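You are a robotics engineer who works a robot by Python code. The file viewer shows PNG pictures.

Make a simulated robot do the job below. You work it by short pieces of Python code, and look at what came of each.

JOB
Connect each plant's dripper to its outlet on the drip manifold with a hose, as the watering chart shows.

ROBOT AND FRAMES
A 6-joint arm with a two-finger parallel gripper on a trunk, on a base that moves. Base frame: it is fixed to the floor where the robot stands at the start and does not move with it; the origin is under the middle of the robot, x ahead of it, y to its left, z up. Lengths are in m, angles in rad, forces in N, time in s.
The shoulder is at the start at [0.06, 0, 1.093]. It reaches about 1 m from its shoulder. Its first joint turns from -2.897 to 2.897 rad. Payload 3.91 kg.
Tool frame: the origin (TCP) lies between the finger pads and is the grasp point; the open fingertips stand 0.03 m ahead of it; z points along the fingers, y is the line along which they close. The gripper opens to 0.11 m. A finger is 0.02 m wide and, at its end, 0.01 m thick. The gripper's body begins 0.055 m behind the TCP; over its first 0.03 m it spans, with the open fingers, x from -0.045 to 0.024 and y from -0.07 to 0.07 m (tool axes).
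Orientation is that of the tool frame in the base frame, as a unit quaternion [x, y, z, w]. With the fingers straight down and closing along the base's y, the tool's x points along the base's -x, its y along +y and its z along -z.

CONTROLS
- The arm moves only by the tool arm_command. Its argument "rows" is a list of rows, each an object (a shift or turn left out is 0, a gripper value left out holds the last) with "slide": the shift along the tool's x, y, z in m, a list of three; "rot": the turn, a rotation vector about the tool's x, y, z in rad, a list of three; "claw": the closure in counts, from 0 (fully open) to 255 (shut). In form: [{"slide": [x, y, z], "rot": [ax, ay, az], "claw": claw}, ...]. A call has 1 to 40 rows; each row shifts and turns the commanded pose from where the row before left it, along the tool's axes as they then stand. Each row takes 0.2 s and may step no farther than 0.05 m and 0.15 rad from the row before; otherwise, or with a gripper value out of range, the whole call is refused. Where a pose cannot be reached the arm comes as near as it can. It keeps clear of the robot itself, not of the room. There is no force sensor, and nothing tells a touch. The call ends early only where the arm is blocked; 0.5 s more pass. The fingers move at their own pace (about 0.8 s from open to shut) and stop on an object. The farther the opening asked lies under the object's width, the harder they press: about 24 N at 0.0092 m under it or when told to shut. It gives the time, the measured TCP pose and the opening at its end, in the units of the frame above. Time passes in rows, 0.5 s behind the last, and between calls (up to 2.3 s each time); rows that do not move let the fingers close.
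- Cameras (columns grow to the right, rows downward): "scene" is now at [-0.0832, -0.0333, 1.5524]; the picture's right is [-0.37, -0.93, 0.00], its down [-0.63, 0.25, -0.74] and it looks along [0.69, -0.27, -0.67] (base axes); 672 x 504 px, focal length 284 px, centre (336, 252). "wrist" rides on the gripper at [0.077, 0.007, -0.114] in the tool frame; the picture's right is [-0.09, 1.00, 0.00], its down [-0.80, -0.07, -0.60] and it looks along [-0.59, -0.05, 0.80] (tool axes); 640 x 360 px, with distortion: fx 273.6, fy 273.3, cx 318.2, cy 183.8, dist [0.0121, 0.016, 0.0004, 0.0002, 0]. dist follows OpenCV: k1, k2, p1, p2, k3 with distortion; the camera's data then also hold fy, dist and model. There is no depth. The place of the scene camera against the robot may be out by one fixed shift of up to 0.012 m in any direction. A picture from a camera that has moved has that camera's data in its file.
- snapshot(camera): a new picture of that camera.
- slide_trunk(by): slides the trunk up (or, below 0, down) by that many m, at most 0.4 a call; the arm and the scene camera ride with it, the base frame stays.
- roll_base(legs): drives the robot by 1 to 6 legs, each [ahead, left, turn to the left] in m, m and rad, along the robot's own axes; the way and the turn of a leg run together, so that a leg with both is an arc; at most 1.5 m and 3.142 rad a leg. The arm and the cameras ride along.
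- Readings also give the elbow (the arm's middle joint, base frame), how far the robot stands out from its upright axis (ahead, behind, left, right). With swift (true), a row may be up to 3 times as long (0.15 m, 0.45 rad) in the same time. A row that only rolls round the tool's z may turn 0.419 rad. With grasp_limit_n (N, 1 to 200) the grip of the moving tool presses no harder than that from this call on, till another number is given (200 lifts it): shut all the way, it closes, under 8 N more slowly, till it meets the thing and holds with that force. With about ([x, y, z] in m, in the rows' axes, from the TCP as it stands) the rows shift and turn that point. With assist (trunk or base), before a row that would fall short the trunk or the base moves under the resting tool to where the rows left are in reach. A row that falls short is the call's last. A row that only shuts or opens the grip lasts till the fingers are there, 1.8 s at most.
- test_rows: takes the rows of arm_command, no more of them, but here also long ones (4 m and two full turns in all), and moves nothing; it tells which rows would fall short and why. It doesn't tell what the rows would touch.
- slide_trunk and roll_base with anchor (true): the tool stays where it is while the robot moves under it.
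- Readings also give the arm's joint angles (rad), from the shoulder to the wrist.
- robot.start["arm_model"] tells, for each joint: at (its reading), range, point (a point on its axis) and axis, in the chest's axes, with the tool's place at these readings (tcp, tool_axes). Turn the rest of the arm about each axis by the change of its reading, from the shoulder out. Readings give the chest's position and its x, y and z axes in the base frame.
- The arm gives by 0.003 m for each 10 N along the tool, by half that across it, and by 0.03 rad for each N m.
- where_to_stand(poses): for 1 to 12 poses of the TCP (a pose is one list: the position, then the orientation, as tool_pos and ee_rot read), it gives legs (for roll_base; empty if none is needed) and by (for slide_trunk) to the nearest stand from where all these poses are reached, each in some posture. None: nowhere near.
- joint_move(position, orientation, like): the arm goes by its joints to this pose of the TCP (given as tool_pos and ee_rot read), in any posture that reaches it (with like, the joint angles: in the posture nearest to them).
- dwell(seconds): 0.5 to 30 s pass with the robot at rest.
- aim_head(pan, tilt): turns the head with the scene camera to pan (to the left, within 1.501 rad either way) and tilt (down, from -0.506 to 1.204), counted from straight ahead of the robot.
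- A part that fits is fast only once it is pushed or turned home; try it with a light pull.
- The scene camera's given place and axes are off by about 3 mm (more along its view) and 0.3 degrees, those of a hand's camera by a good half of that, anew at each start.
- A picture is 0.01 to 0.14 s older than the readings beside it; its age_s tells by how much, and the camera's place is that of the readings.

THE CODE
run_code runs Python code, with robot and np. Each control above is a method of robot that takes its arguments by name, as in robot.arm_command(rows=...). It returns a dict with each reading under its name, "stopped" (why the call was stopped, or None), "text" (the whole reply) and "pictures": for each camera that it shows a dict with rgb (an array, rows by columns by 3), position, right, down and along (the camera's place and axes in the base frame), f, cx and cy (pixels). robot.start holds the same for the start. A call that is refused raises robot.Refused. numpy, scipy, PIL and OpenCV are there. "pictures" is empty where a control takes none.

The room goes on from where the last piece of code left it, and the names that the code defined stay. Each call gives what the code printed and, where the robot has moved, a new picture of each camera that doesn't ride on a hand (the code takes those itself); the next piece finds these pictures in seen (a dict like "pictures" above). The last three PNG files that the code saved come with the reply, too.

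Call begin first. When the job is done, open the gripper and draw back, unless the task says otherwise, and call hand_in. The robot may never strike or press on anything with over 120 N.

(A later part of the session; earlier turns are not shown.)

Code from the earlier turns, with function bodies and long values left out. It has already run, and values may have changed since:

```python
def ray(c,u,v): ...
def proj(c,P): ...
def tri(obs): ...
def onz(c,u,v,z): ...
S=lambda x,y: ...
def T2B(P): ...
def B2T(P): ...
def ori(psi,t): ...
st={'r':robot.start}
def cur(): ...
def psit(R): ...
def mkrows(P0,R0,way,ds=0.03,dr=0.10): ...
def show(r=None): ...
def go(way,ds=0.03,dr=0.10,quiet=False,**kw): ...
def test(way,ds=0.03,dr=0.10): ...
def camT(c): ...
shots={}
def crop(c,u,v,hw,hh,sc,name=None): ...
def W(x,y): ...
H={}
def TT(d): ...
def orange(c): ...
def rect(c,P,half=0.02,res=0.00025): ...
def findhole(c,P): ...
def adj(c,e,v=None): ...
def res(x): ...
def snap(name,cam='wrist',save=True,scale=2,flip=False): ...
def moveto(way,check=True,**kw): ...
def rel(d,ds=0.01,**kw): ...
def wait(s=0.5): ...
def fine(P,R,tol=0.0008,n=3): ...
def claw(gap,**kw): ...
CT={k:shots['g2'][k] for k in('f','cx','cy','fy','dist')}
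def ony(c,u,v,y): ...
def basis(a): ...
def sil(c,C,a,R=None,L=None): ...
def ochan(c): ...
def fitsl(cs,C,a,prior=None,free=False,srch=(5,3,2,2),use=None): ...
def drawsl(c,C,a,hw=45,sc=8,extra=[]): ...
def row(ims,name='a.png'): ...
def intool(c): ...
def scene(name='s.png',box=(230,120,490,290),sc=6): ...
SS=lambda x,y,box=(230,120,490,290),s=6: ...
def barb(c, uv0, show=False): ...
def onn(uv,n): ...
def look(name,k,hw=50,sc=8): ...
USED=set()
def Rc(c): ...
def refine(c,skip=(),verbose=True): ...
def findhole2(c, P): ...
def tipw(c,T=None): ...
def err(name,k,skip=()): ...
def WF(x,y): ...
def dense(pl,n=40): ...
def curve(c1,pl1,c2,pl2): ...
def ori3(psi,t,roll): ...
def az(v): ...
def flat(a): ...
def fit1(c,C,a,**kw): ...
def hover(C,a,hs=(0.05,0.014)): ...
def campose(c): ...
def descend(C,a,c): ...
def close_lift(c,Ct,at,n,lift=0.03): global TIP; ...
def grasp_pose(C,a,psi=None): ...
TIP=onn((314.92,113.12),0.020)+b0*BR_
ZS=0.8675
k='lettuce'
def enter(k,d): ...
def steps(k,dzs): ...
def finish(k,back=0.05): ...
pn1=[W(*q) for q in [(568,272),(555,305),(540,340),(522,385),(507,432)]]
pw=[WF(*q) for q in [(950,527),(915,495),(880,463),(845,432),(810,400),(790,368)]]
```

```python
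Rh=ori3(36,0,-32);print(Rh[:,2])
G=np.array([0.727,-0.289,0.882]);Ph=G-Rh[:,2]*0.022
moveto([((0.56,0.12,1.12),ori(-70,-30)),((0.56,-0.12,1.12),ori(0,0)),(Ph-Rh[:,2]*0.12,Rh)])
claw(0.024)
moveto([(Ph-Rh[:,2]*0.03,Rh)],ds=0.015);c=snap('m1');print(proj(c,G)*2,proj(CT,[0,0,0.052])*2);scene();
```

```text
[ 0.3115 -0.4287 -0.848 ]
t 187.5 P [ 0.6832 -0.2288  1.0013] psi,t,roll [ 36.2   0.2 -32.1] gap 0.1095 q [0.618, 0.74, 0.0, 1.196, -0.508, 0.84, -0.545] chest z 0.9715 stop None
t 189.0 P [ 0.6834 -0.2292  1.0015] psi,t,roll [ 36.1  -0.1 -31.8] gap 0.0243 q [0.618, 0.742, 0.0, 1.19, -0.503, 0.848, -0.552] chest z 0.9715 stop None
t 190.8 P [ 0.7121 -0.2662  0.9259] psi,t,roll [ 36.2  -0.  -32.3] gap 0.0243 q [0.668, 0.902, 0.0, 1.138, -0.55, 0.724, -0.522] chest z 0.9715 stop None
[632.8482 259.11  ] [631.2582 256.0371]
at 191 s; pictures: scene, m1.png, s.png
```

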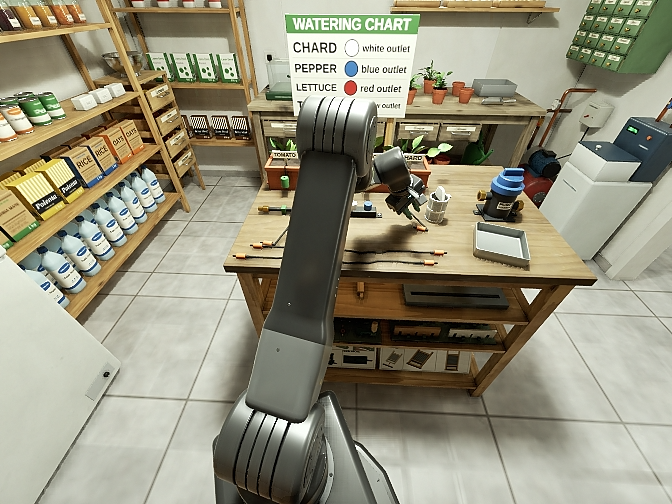

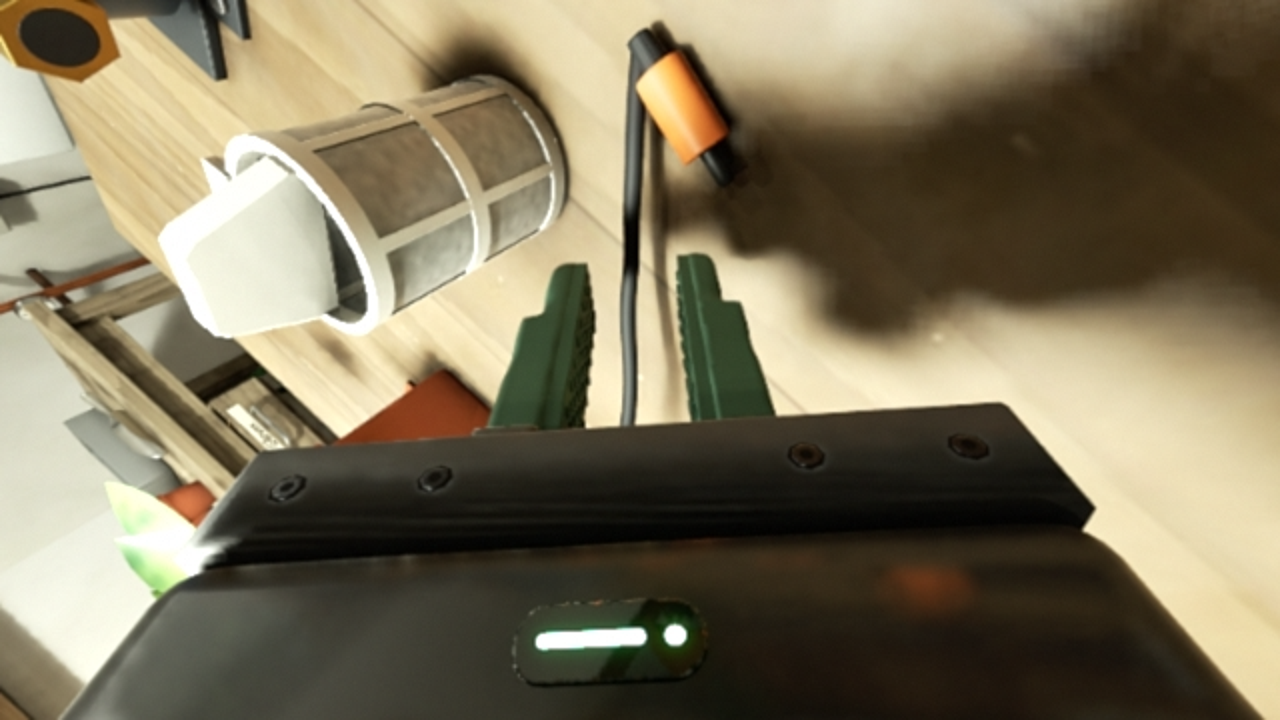

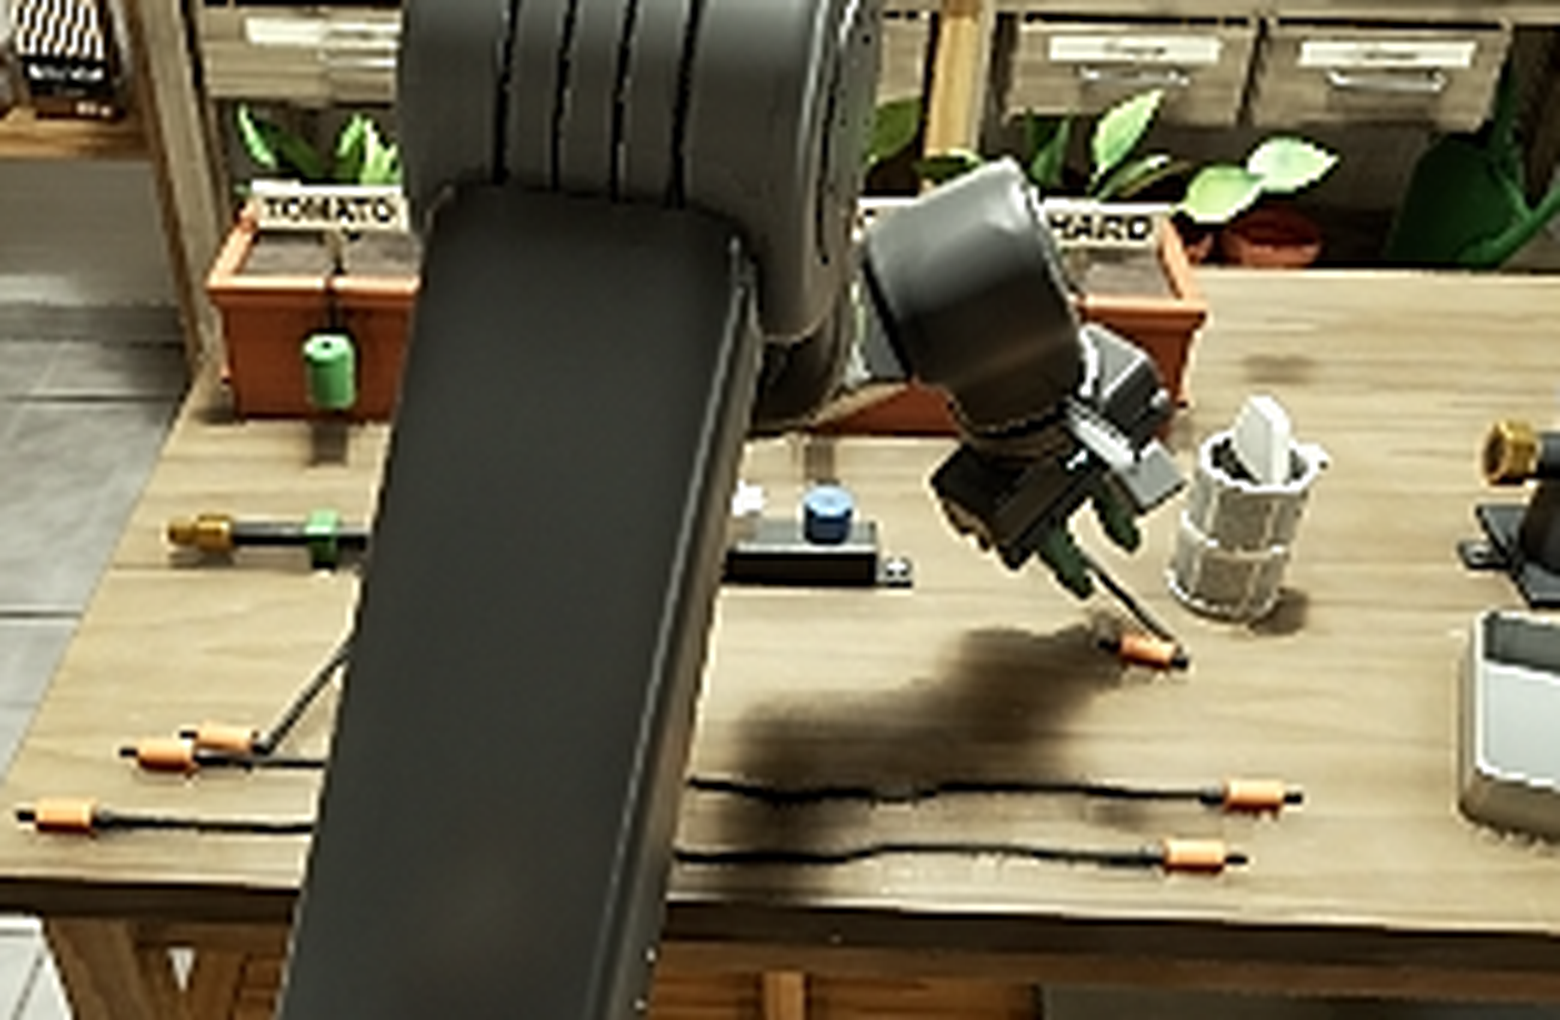

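```python
moveto([(Ph,Rh)],ds=0.008)
claw(0.0,grasp_limit_n=10);wait(0.5)
piv0=np.array([0.6786,-0.3229,0.8675])
def atpiv(p): return Ph+np.array(p)-piv0
moveto([(atpiv([0.665,-0.315,0.93]),Rh),(atpiv([0.637,-0.345,0.93]),Rh)],ds=0.008);wait(1.0)
snap('m2');scene();
```

```text
t 192.0 P [ 0.7194 -0.2785  0.9005] psi,t,roll [ 35.5   0.2 -31.9] gap 0.0243 q [0.688, 0.962, 0.0, 1.093, -0.536, 0.714, -0.534] chest z 0.9715 stop None
t 193.4 P [ 0.7201 -0.2787  0.9006] psi,t,roll [ 35.5  -0.  -32.1] gap 0.0054 q [0.686, 0.962, 0.0, 1.094, -0.543, 0.71, -0.527] chest z 0.9715 stop None
t 197.3 P [ 0.6786 -0.3013  0.9623] psi,t,roll [ 36.    0.1 -32.1] gap 0.0055 q [0.737, 0.824, 0.0, 1.162, -0.483, 0.749, -0.644] chest z 0.9715 stop None
at 198 s; pictures: scene, m2.png, s.png
```

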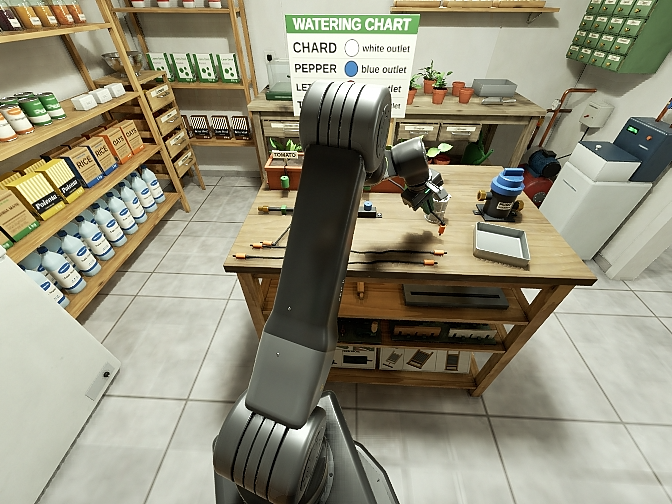

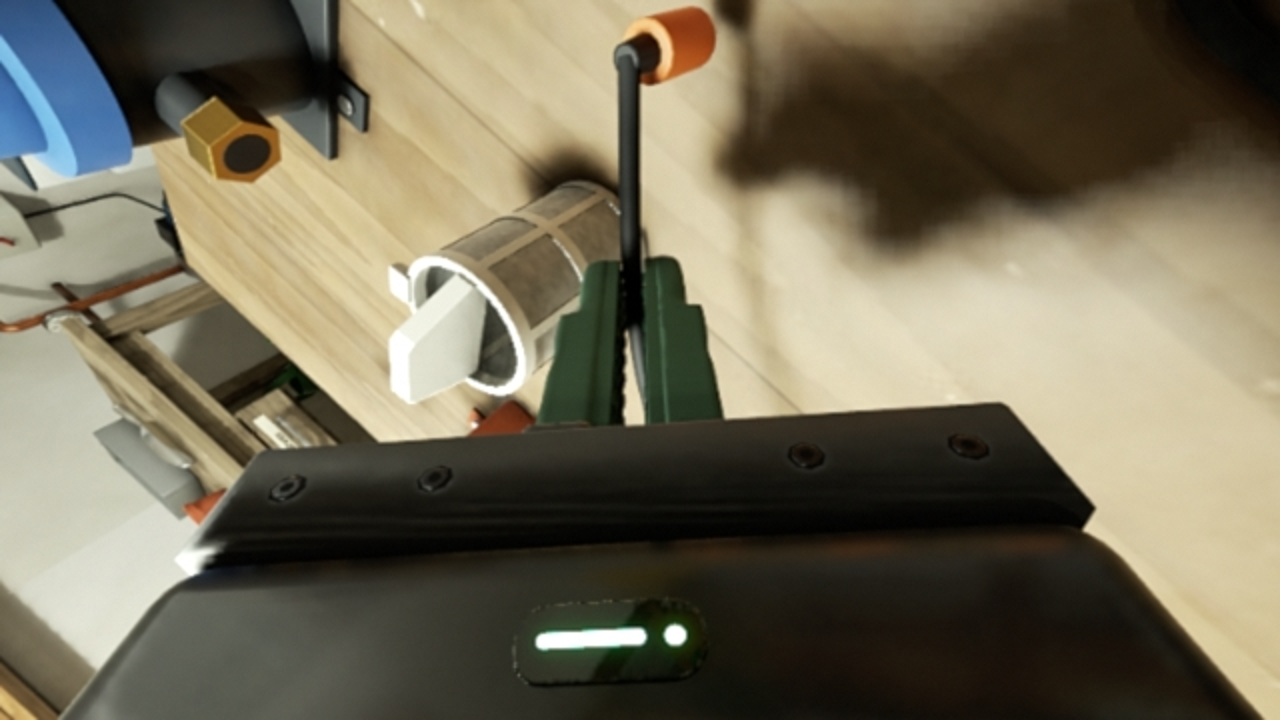

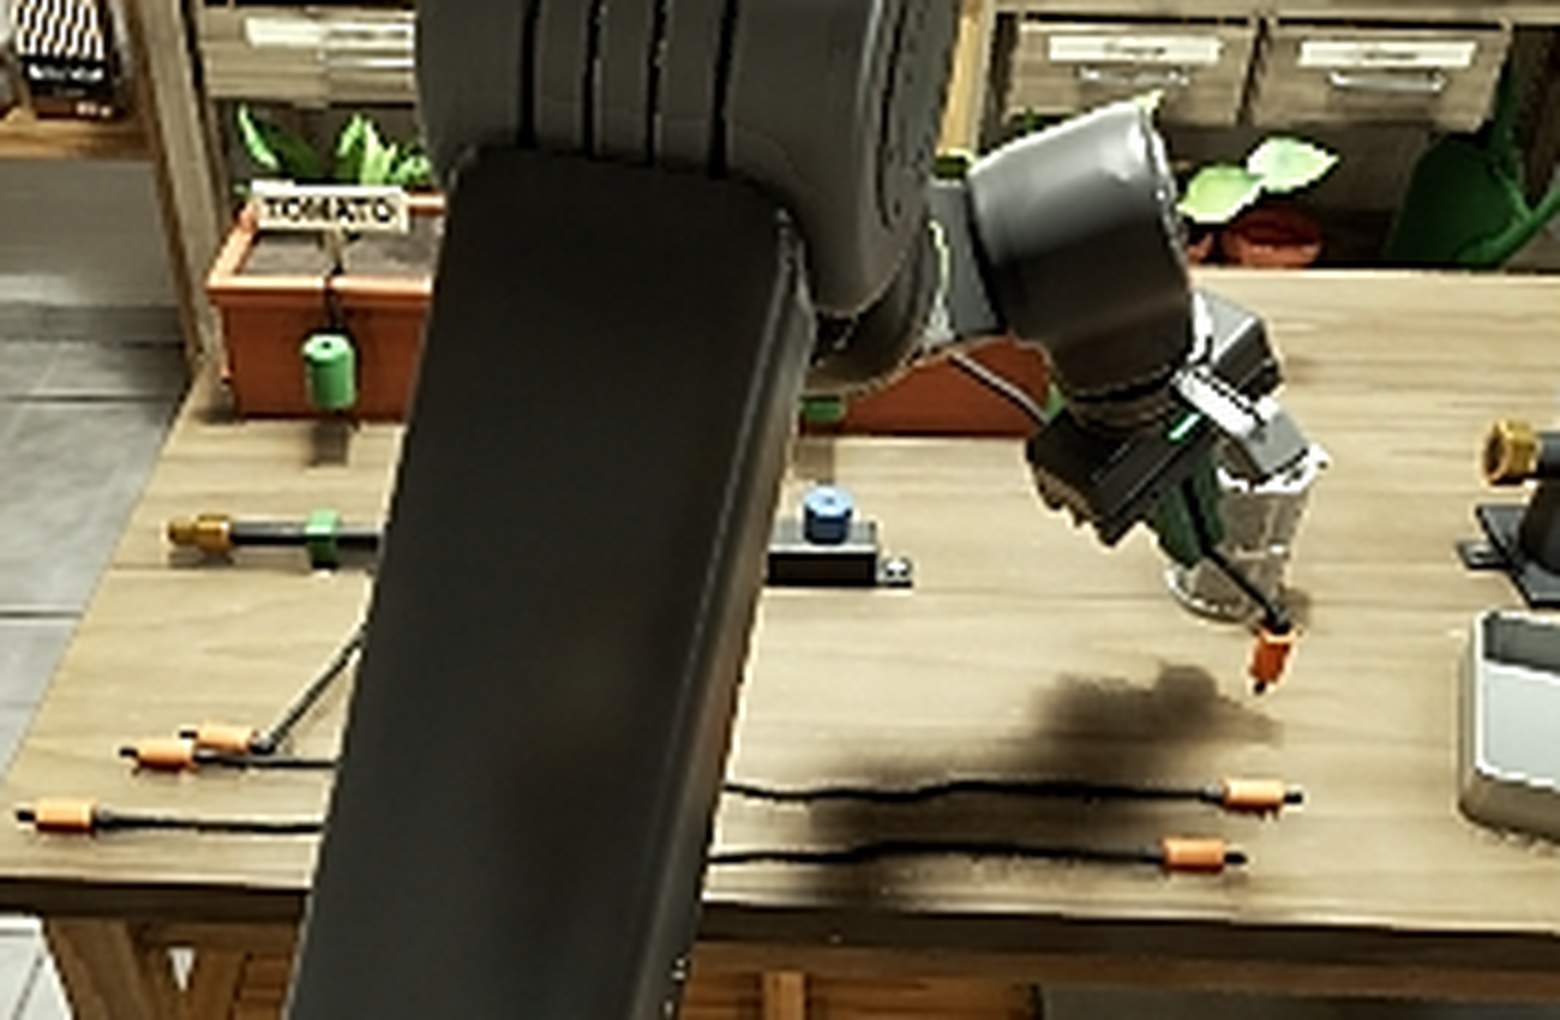

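```python
pv,e=tri([(shots['m2'],*W(626,55)),(shots['sc'],*SS(1280,616))]);print(pv,e)
print('tip',onz(shots['sc'],*SS(1259,690),pv[2]-0.05))
off=cur()[0]-np.array([0.637,-0.345,min(pv[2],0.93)]);print(off)
way=[(off+[0.637,-0.347,0.9125],Rh)]
for th in(15,30,45,60,75,88):
    t=np.radians(th);way.append((off+[0.637,-0.347+0.052*np.sin(t),0.863+0.047*np.cos(t)+0.004*np.sin(t)],Rh))
way=[(np.array([P[0],P[1],max(P[2],Ph[2])]),R) for P,R in way]
moveto(way,ds=0.005);snap('m2');scene();
```

```text
[ 0.6407 -0.3502  0.9245] [[-0.1, -0.1], [-0.0, 0.0]]
tip [ 0.6443 -0.3528  0.8745]
[0.0415 0.0437 0.0379]
t 203.1 P [ 0.6751 -0.2517  0.9066] psi,t,roll [ 35.9  -0.  -32.1] gap 0.0055 q [0.665, 0.855, 0.0, 1.306, -0.627, 0.634, -0.415] chest z 0.9715 stop None
at 203 s; pictures: scene, m2.png, s.png
```

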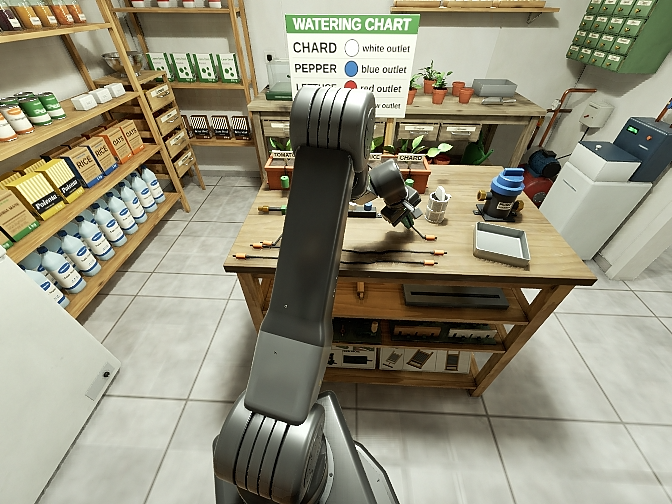

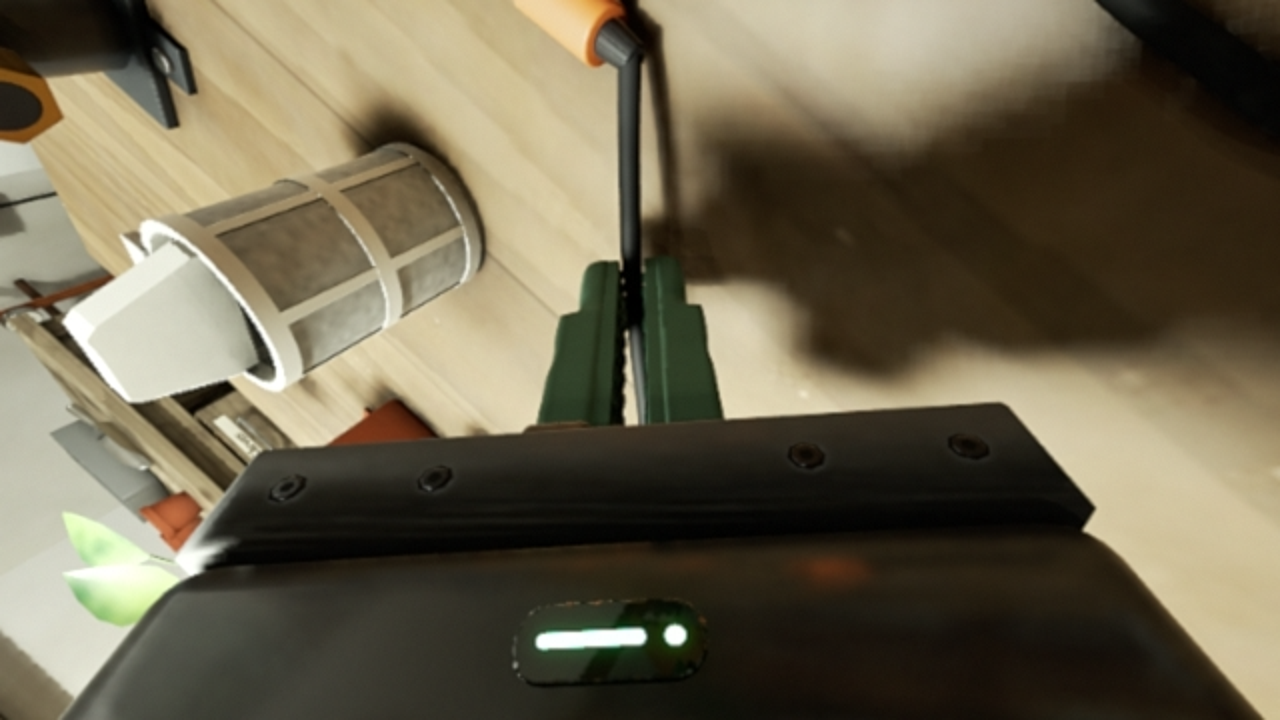

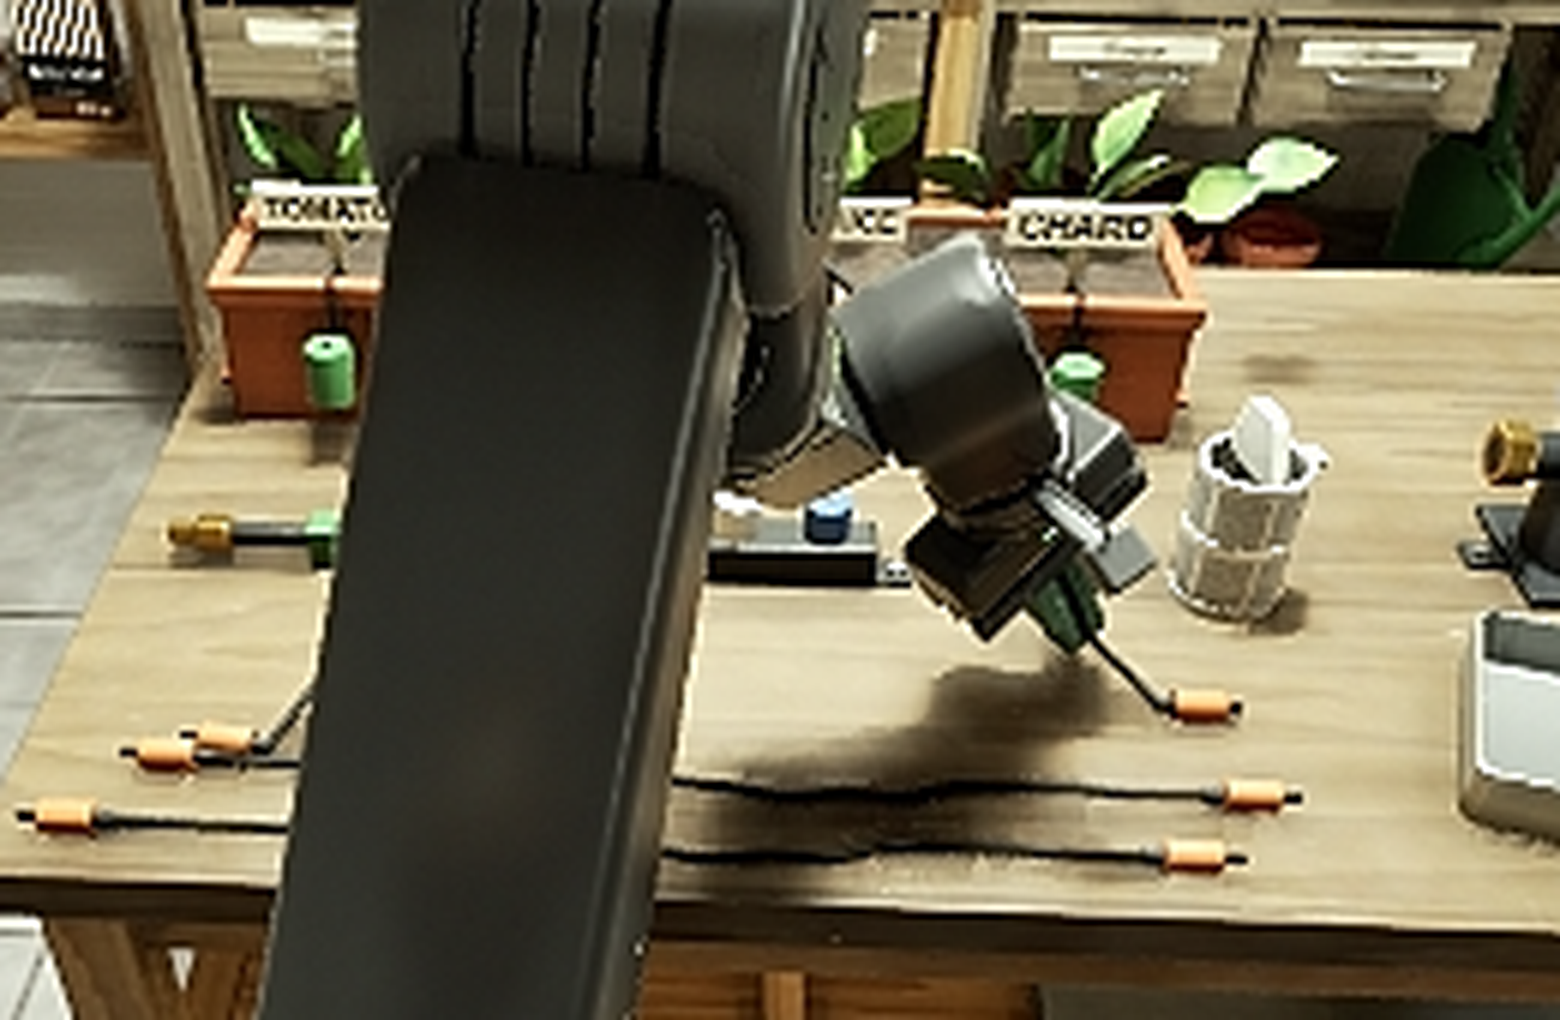

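```python
claw(0.012,grasp_limit_n=200);wait(1.0);claw(0.024)
P,R=cur();moveto([(P-R[:,2]*0.06,R)],ds=0.01)
moveto([((0.635,-0.28,1.0),ori(90,-40))]);claw(0.034);snap('m3');scene();
```

```text
t 203.9 P [ 0.6754 -0.2513  0.9065] psi,t,roll [ 36.   -0.1 -32.1] gap 0.0125 q [0.663, 0.855, 0.0, 1.304, -0.625, 0.635, -0.417] chest z 0.9715 stop None
t 205.7 P [ 0.6751 -0.2511  0.9067] psi,t,roll [ 36.   -0.2 -31.8] gap 0.0244 q [0.663, 0.853, 0.0, 1.306, -0.623, 0.637, -0.417] chest z 0.9715 stop None
t 207.6 P [ 0.6583 -0.2247  0.9575] psi,t,roll [ 36.   -0.2 -31.8] gap 0.0244 q [0.625, 0.742, 0.0, 1.344, -0.583, 0.717, -0.442] chest z 0.9715 stop None
t 210.5 P [ 0.6342 -0.2801  1.0013] psi,t,roll [ 90.2 -39.8  -0.1] gap 0.0244 q [0.644, 0.796, 0.0, 1.183, -0.768, 1.122, -1.452] chest z 0.9715 stop None
t 211.2 P [ 0.6345 -0.2805  1.001 ] psi,t,roll [ 90.  -40.3   0.1] gap 0.0346 q [0.642, 0.798, 0.0, 1.187, -0.778, 1.122, -1.445] chest z 0.9715 stop None
at 211 s; pictures: scene, m3.png, s.png
```

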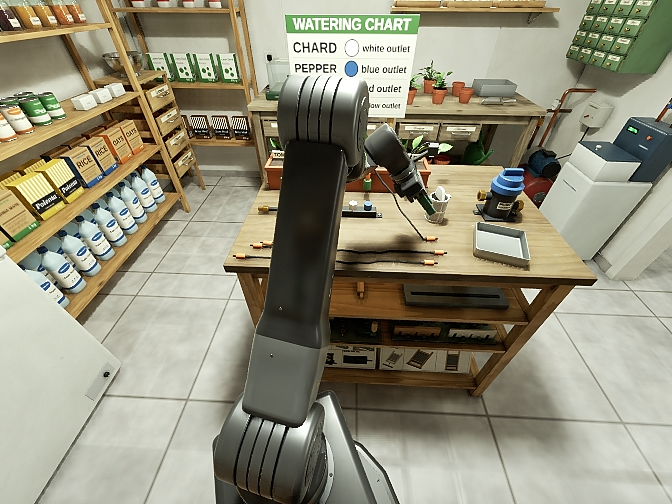

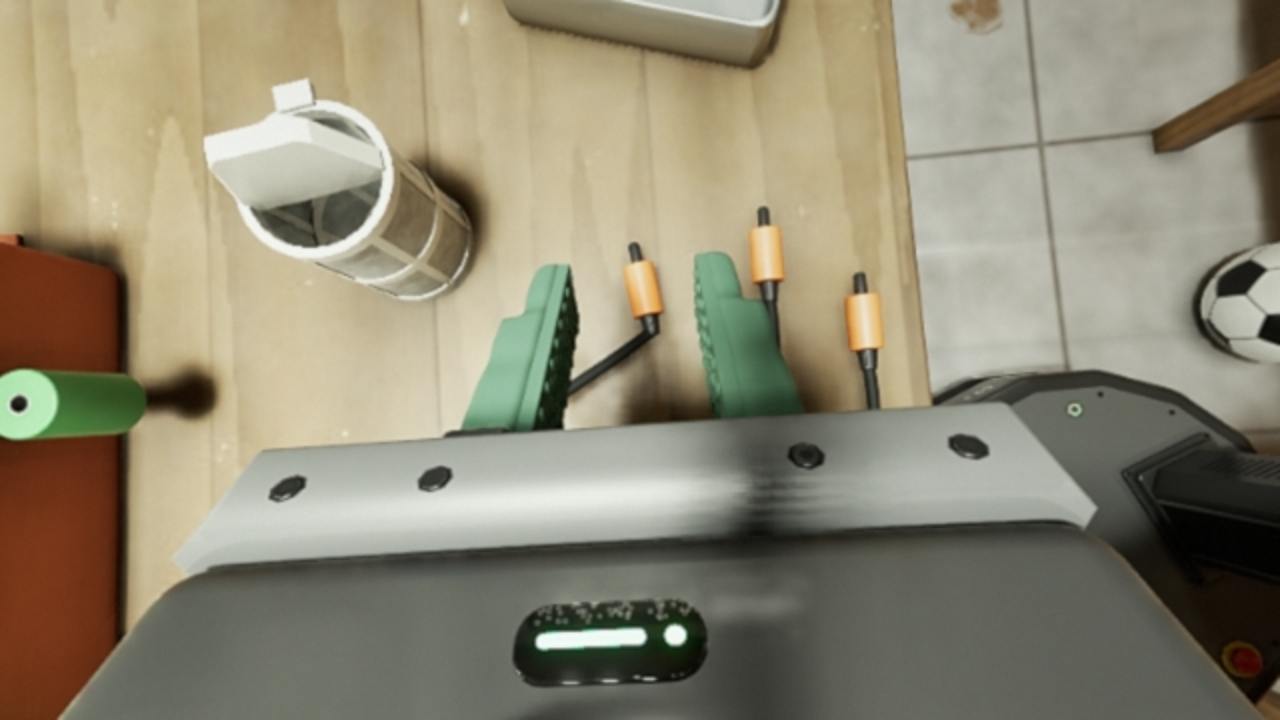

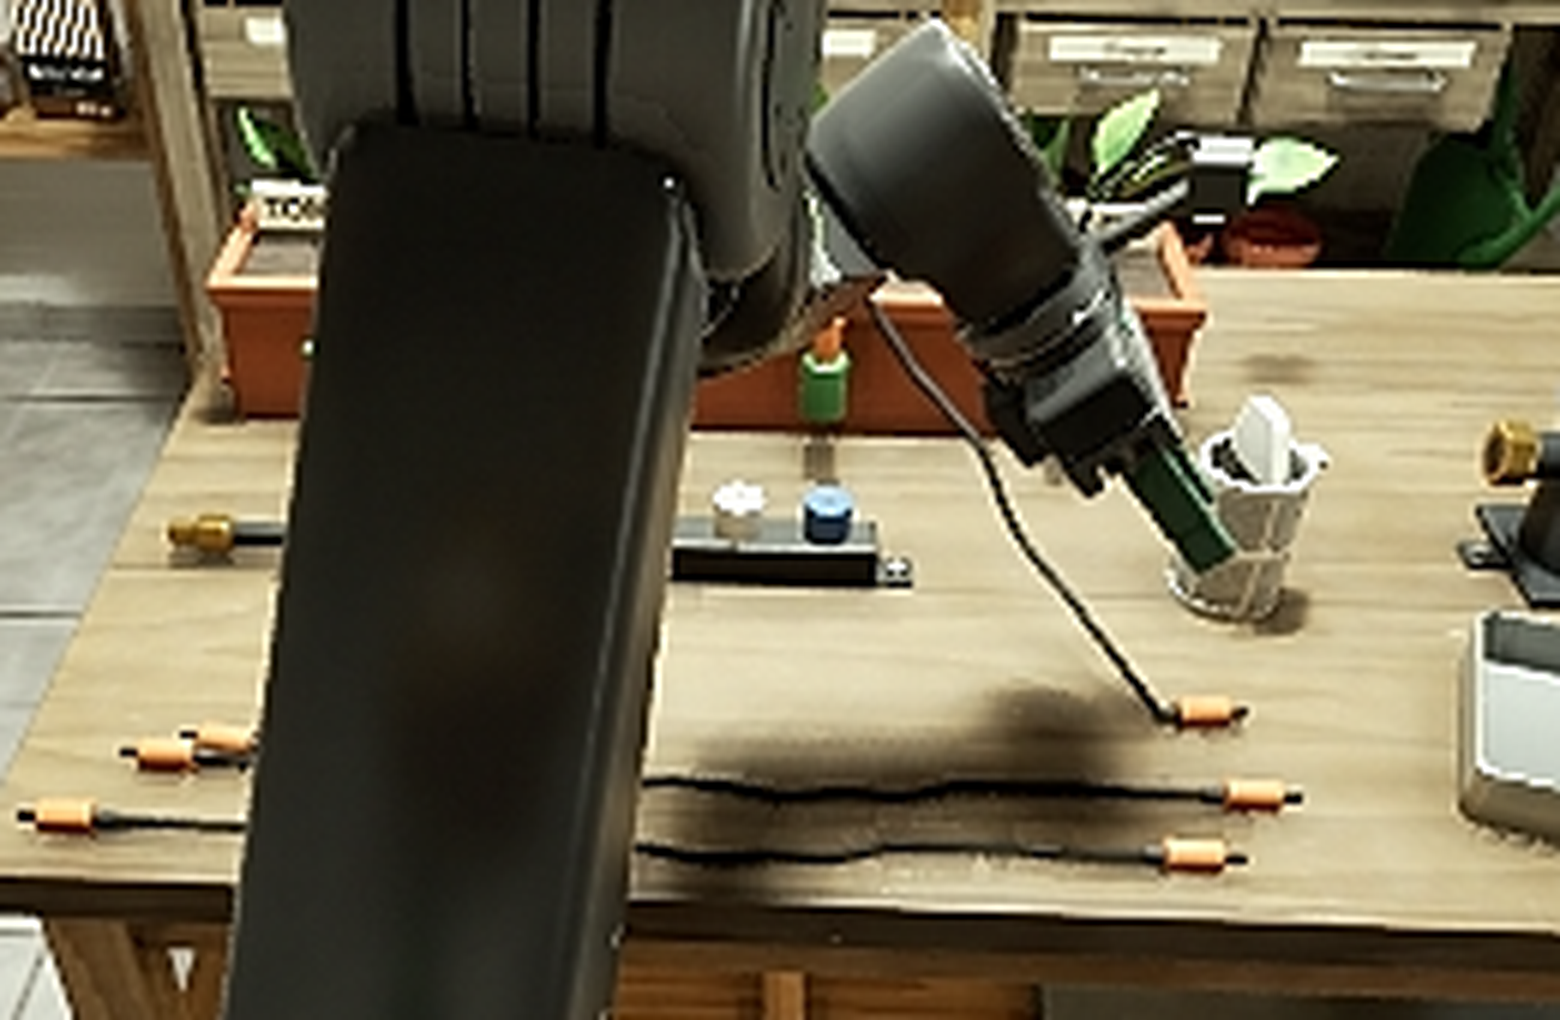

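```python
c=shots['m3']
C=onz(c,*W(643,288),ZS);a=flat(onz(c,*W(634,246),ZS)-C)
C,a,e=fit1(c,C,a);print(C,az(a))
C,a=hover(C,a);snap('w');
```

```text
[ 0.6351 -0.3238  0.8674] -81.3249056014651
t 213.1 P [ 0.6321 -0.305   0.9397] psi,t,roll [ 98.8 -44.9  -0.5] gap 0.0346 q [0.696, 0.843, 0.0, 1.361, -1.019, 0.852, -1.316] chest z 0.9715 stop None
sleeve [ 0.6353 -0.3233  0.8675] az -81.9 tilt 0.02 0.37
t 214.1 P [ 0.6326 -0.3042  0.9006] psi,t,roll [ 98.5 -44.8   0. ] gap 0.0346 q [0.702, 0.904, 0.0, 1.377, -1.073, 0.824, -1.234] chest z 0.9715 stop None
sleeve [ 0.6356 -0.3236  0.8671] az -81.9 tilt 0.08 0.52
at 214 s; pictures: scene, a.png, w.png
```

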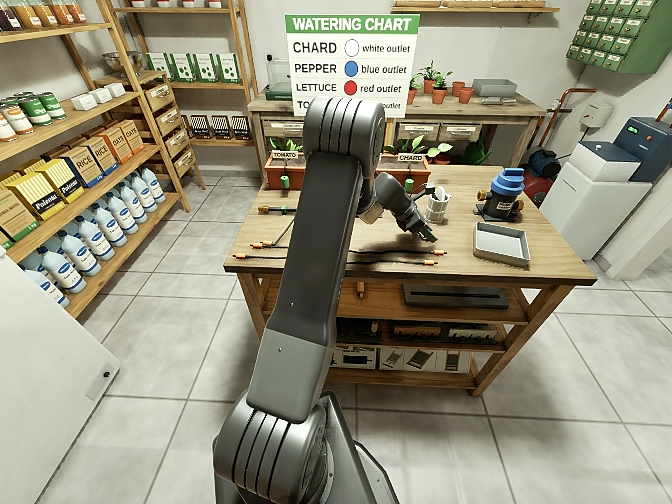

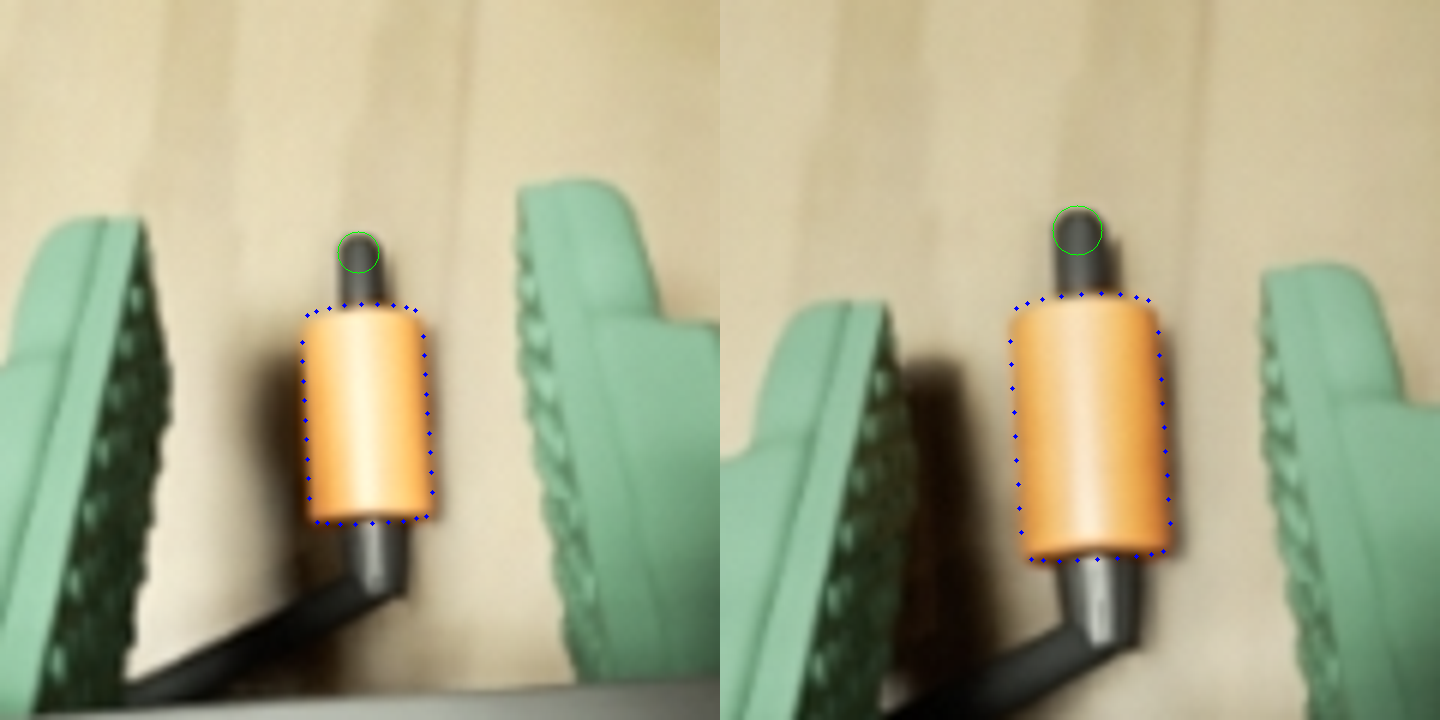

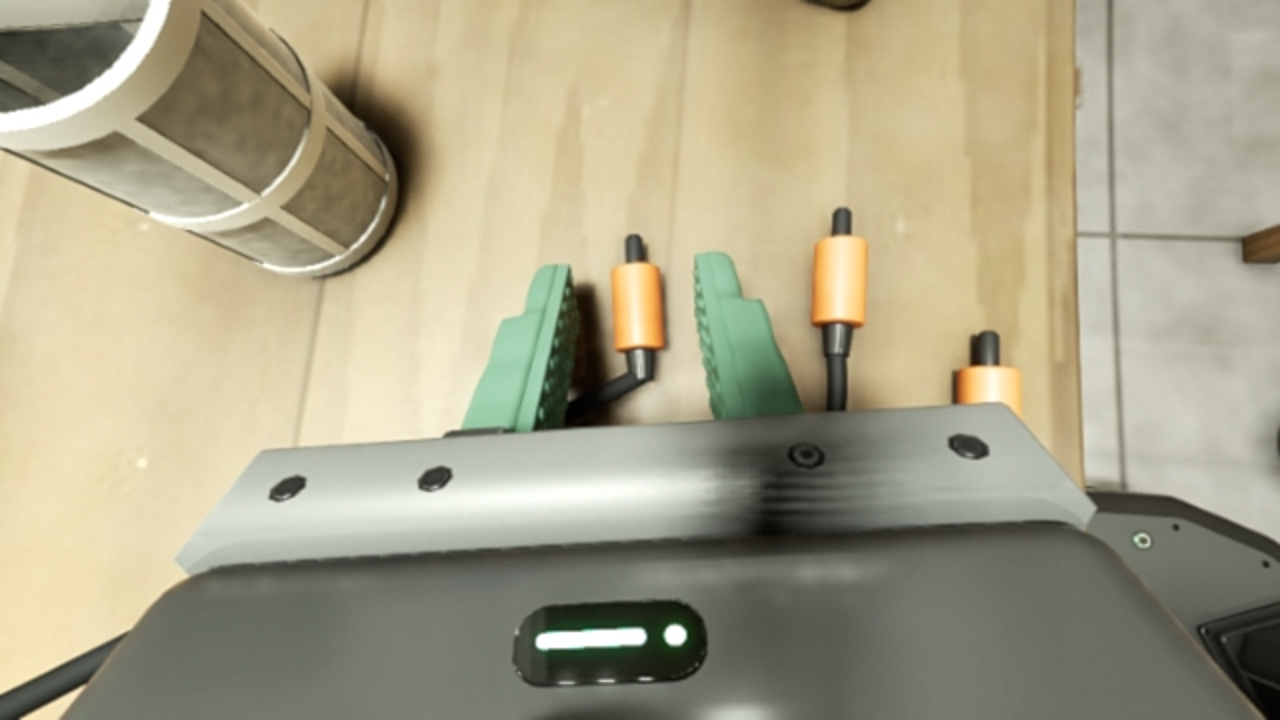

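```python
c,Ct,at,nh=descend(C,a,shots['p'])
close_lift(c,Ct,at,0.020)
```

```text
t 214.9 P [ 0.6319 -0.3035  0.8876] psi,t,roll [ 98.5 -45.   -0. ] gap 0.0346 q [0.703, 0.923, 0.0, 1.386, -1.1, 0.808, -1.199] chest z 0.9715 stop None
b,n,y 0.020039183082120545 0.024189452724566737 0.000438957032370526 tilt -0.06908681342836825 0.013783301830165502 n by height 0.020387101770748095
t 215.7 P [ 0.632  -0.3043  0.888 ] psi,t,roll [ 98.3 -45.    0.1] gap 0.0147 q [0.7, 0.925, 0.0, 1.384, -1.101, 0.815, -1.194] chest z 0.9715 stop None
t 216.8 P [ 0.6338 -0.3048  0.9173] psi,t,roll [ 98.2 -44.9   0.1] gap 0.0147 q [0.696, 0.881, 0.0, 1.365, -1.047, 0.845, -1.269] chest z 0.9715 stop None
barb px [314.9582 112.7935   5.2034   0.4728] b 0.040211120796729775 y 0.0009533441223139837
barb px [315.0028 111.9712   5.3619   0.3939] b 0.0407301536575635 y 0.0010114773506853586
barb px [314.8989 111.3348   4.8131   0.0774] b 0.04113946769645017 y 0.0009729411872177645
at 217 s; pictures: scene, a.png
```

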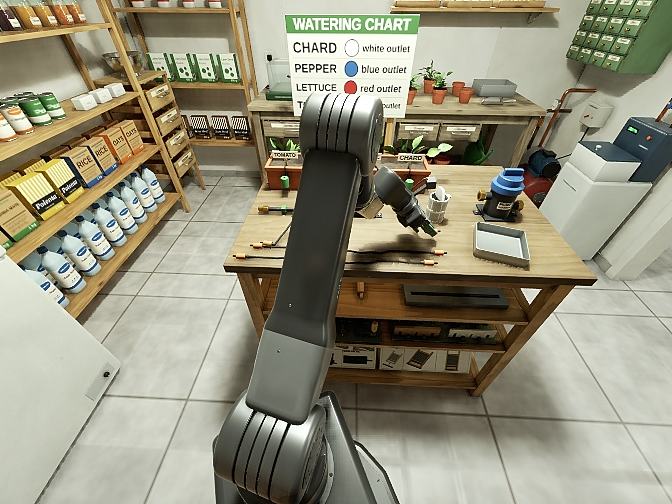

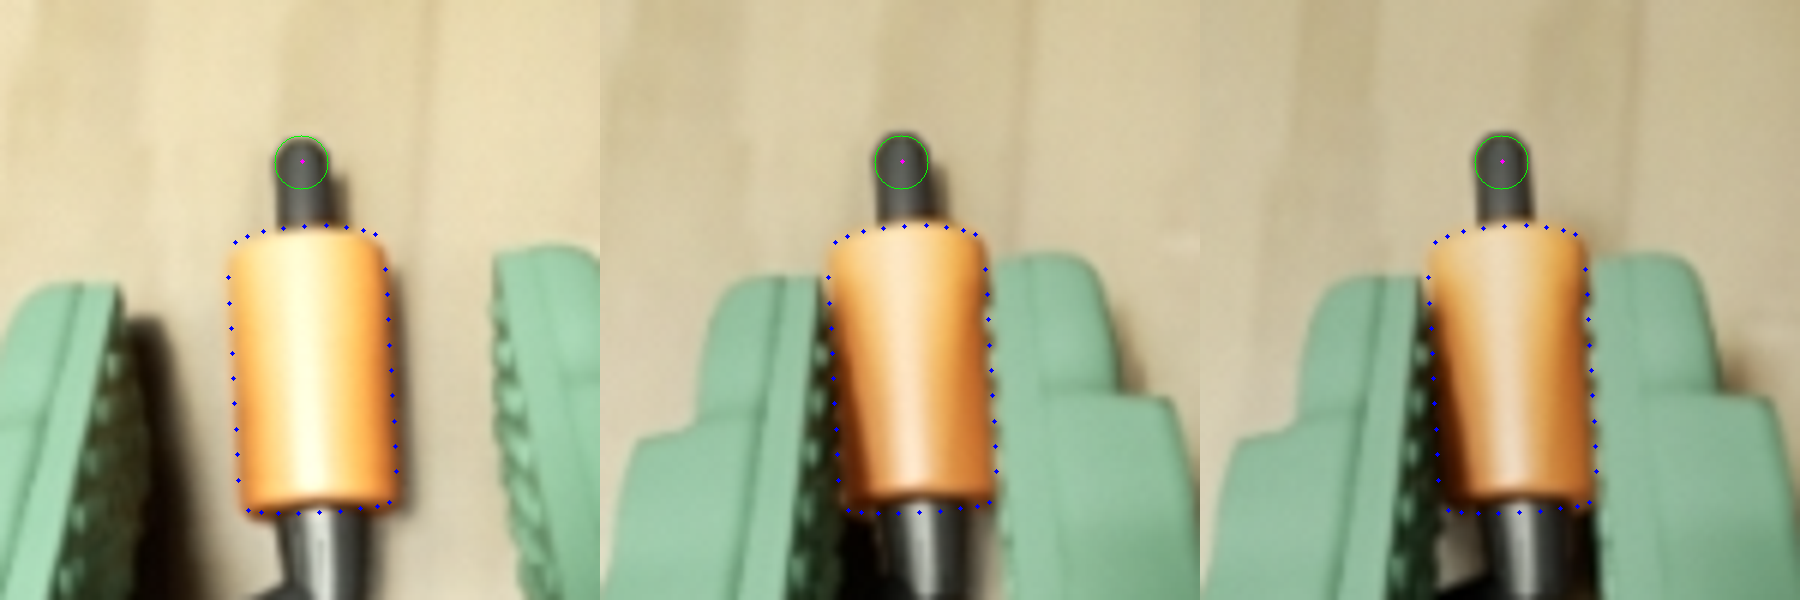

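```python
moveto([((0.635,-0.29,0.98),ori(80,-20)),((0.655,-0.25,1.01),ori(40,25))],ds=0.02,dr=0.08)
r=robot.slide_trunk(by=-0.08,anchor=True);st['r']=r;show()
k='blue';Ri=ori(8,45);Pi=H[k]-Ri@TIP
moveto([((0.68,-0.19,1.0),ori(15,45)),(Pi+[0,0,0.03],Ri)],ds=0.012,dr=0.08)
snap('w',flip=True);scene(box=(230,100,490,270));
```

```text
t 221.3 P [ 0.6535 -0.2481  1.0089] psi,t,roll [39.9 25.3 -0.2] gap 0.0147 q [0.888, 0.789, 0.0, 0.888, 0.414, 1.295, -1.236] chest z 0.9715 stop None
t 223.2 P [ 0.6541 -0.2484  1.011 ] psi,t,roll [40.  25.1 -0.3] gap 0.0147 q [0.887, 0.747, 0.0, 0.74, 0.398, 1.471, -1.159] chest z 0.8922 stop None
t 226.4 P [ 0.7394 -0.1341  0.982 ] psi,t,roll [ 8.1 45.   0.1] gap 0.0147 q [0.644, 0.658, 0.0, 1.082, 0.398, 0.684, -0.571] chest z 0.8922 stop None
at 226 s; pictures: scene, w.png, s.png
```

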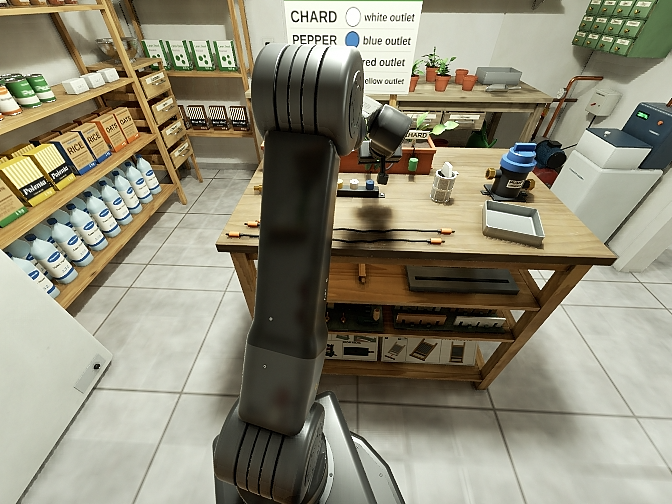

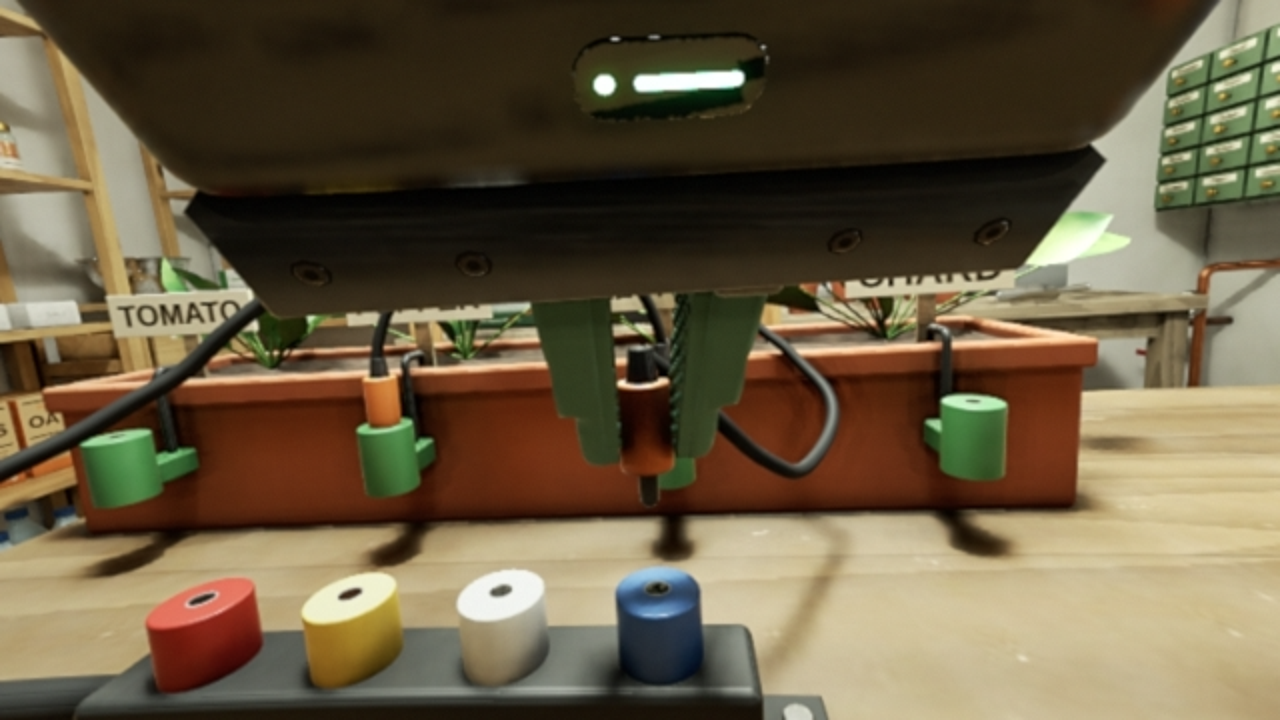

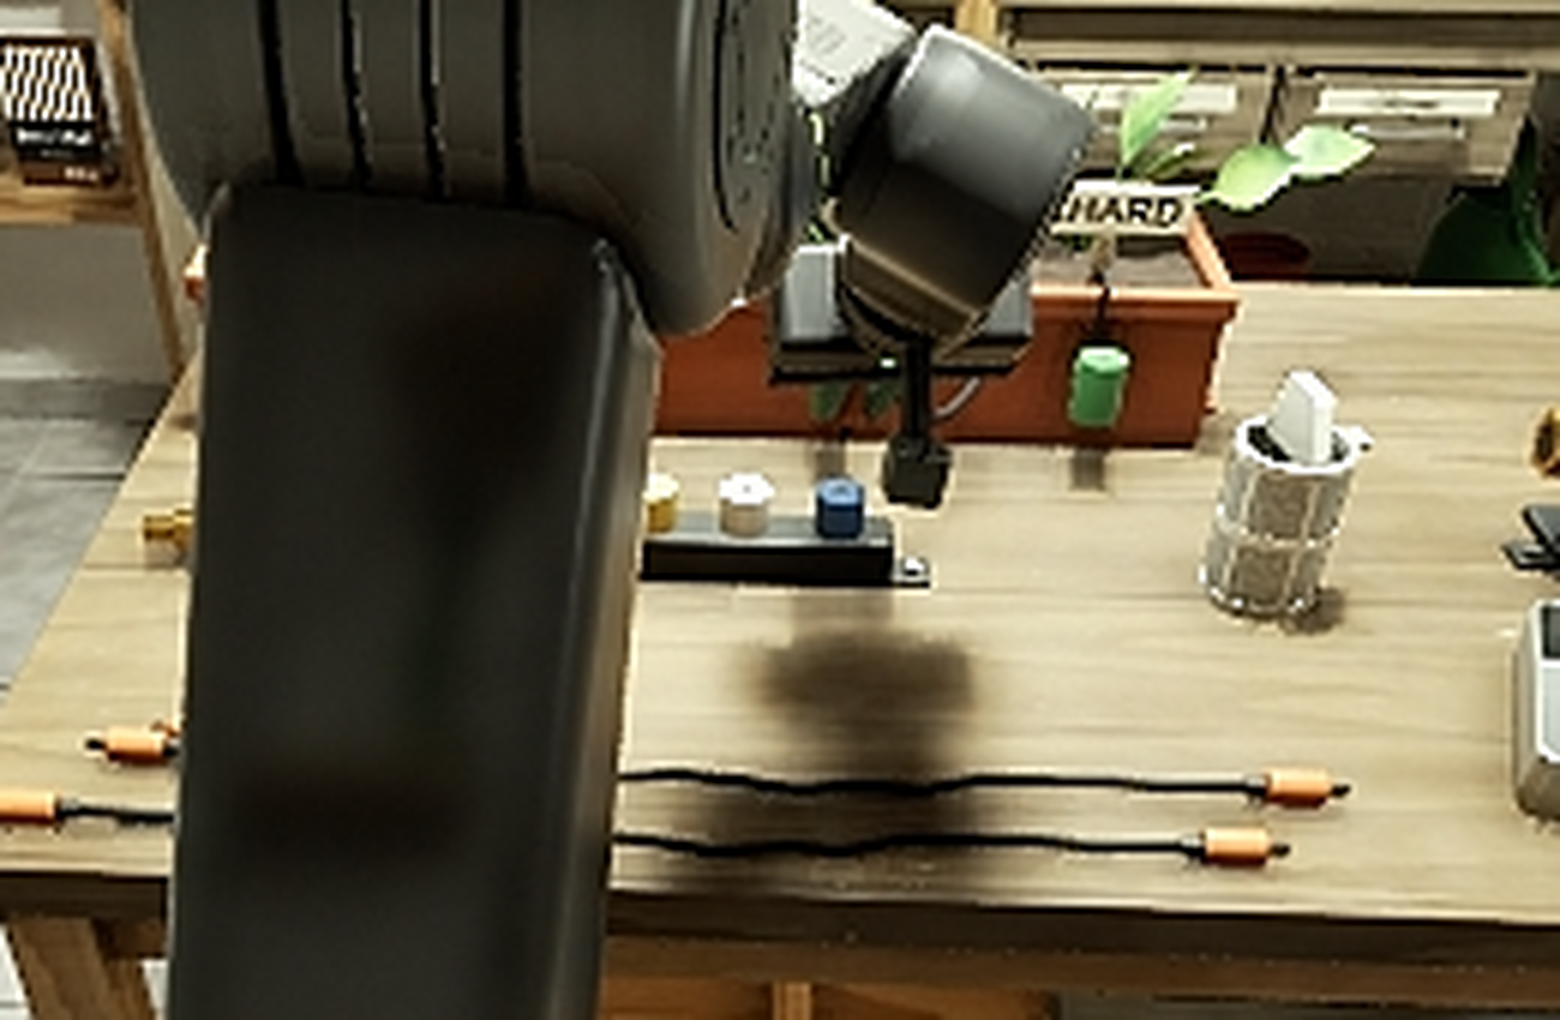

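```python
moveto([(Pi+[0,0,0.009],Ri)],ds=0.008)
look('i1',k);d=err('i1',k)
d=enter(k,d)
```

```text
t 227.3 P [ 0.7429 -0.1381  0.9626] psi,t,roll [ 8.1 45.   0.1] gap 0.0147 q [0.649, 0.681, 0.0, 1.098, 0.424, 0.651, -0.606] chest z 0.8922 stop None
holes ['blue', 'white', 'yellow', 'red', 'chard'] res [-0.3  0.4  0.3 -0.  -0.  -0.  -0.  -0.   0.2 -0.4] shift mm [ 0.9  0.7 -0. ]
tip-hole mm [ 0.9 -2.5  8.2]
t 228.2 P [ 0.7408 -0.1363  0.9576] psi,t,roll [ 8.1 45.   0.1] gap 0.0147 q [0.649, 0.682, 0.0, 1.11, 0.429, 0.641, -0.611] chest z 0.8922 stop None
holes ['white', 'yellow', 'red', 'chard'] res [-0.1  0.   0.2  0.1 -0.1  0.1  0.1 -0.2] shift mm [1.3 0.  0.3]
tip-hole mm [-0.5 -0.7  3.4]
t 229.9 P [ 0.7406 -0.1357  0.9488] psi,t,roll [ 8.  44.8  0. ] gap 0.0147 q [0.646, 0.691, 0.0, 1.115, 0.431, 0.627, -0.614] chest z 0.8923 stop None
holes ['white', 'yellow', 'red', 'chard'] res [ 0.1 -0.1  0.1  0.1 -0.1 -0.   0.  -0.1] shift mm [ 0.2  0.5 -0.7]
tip-hole mm [ 0.2  0.4 -4.1]
at 230 s; pictures: scene, a.png
```

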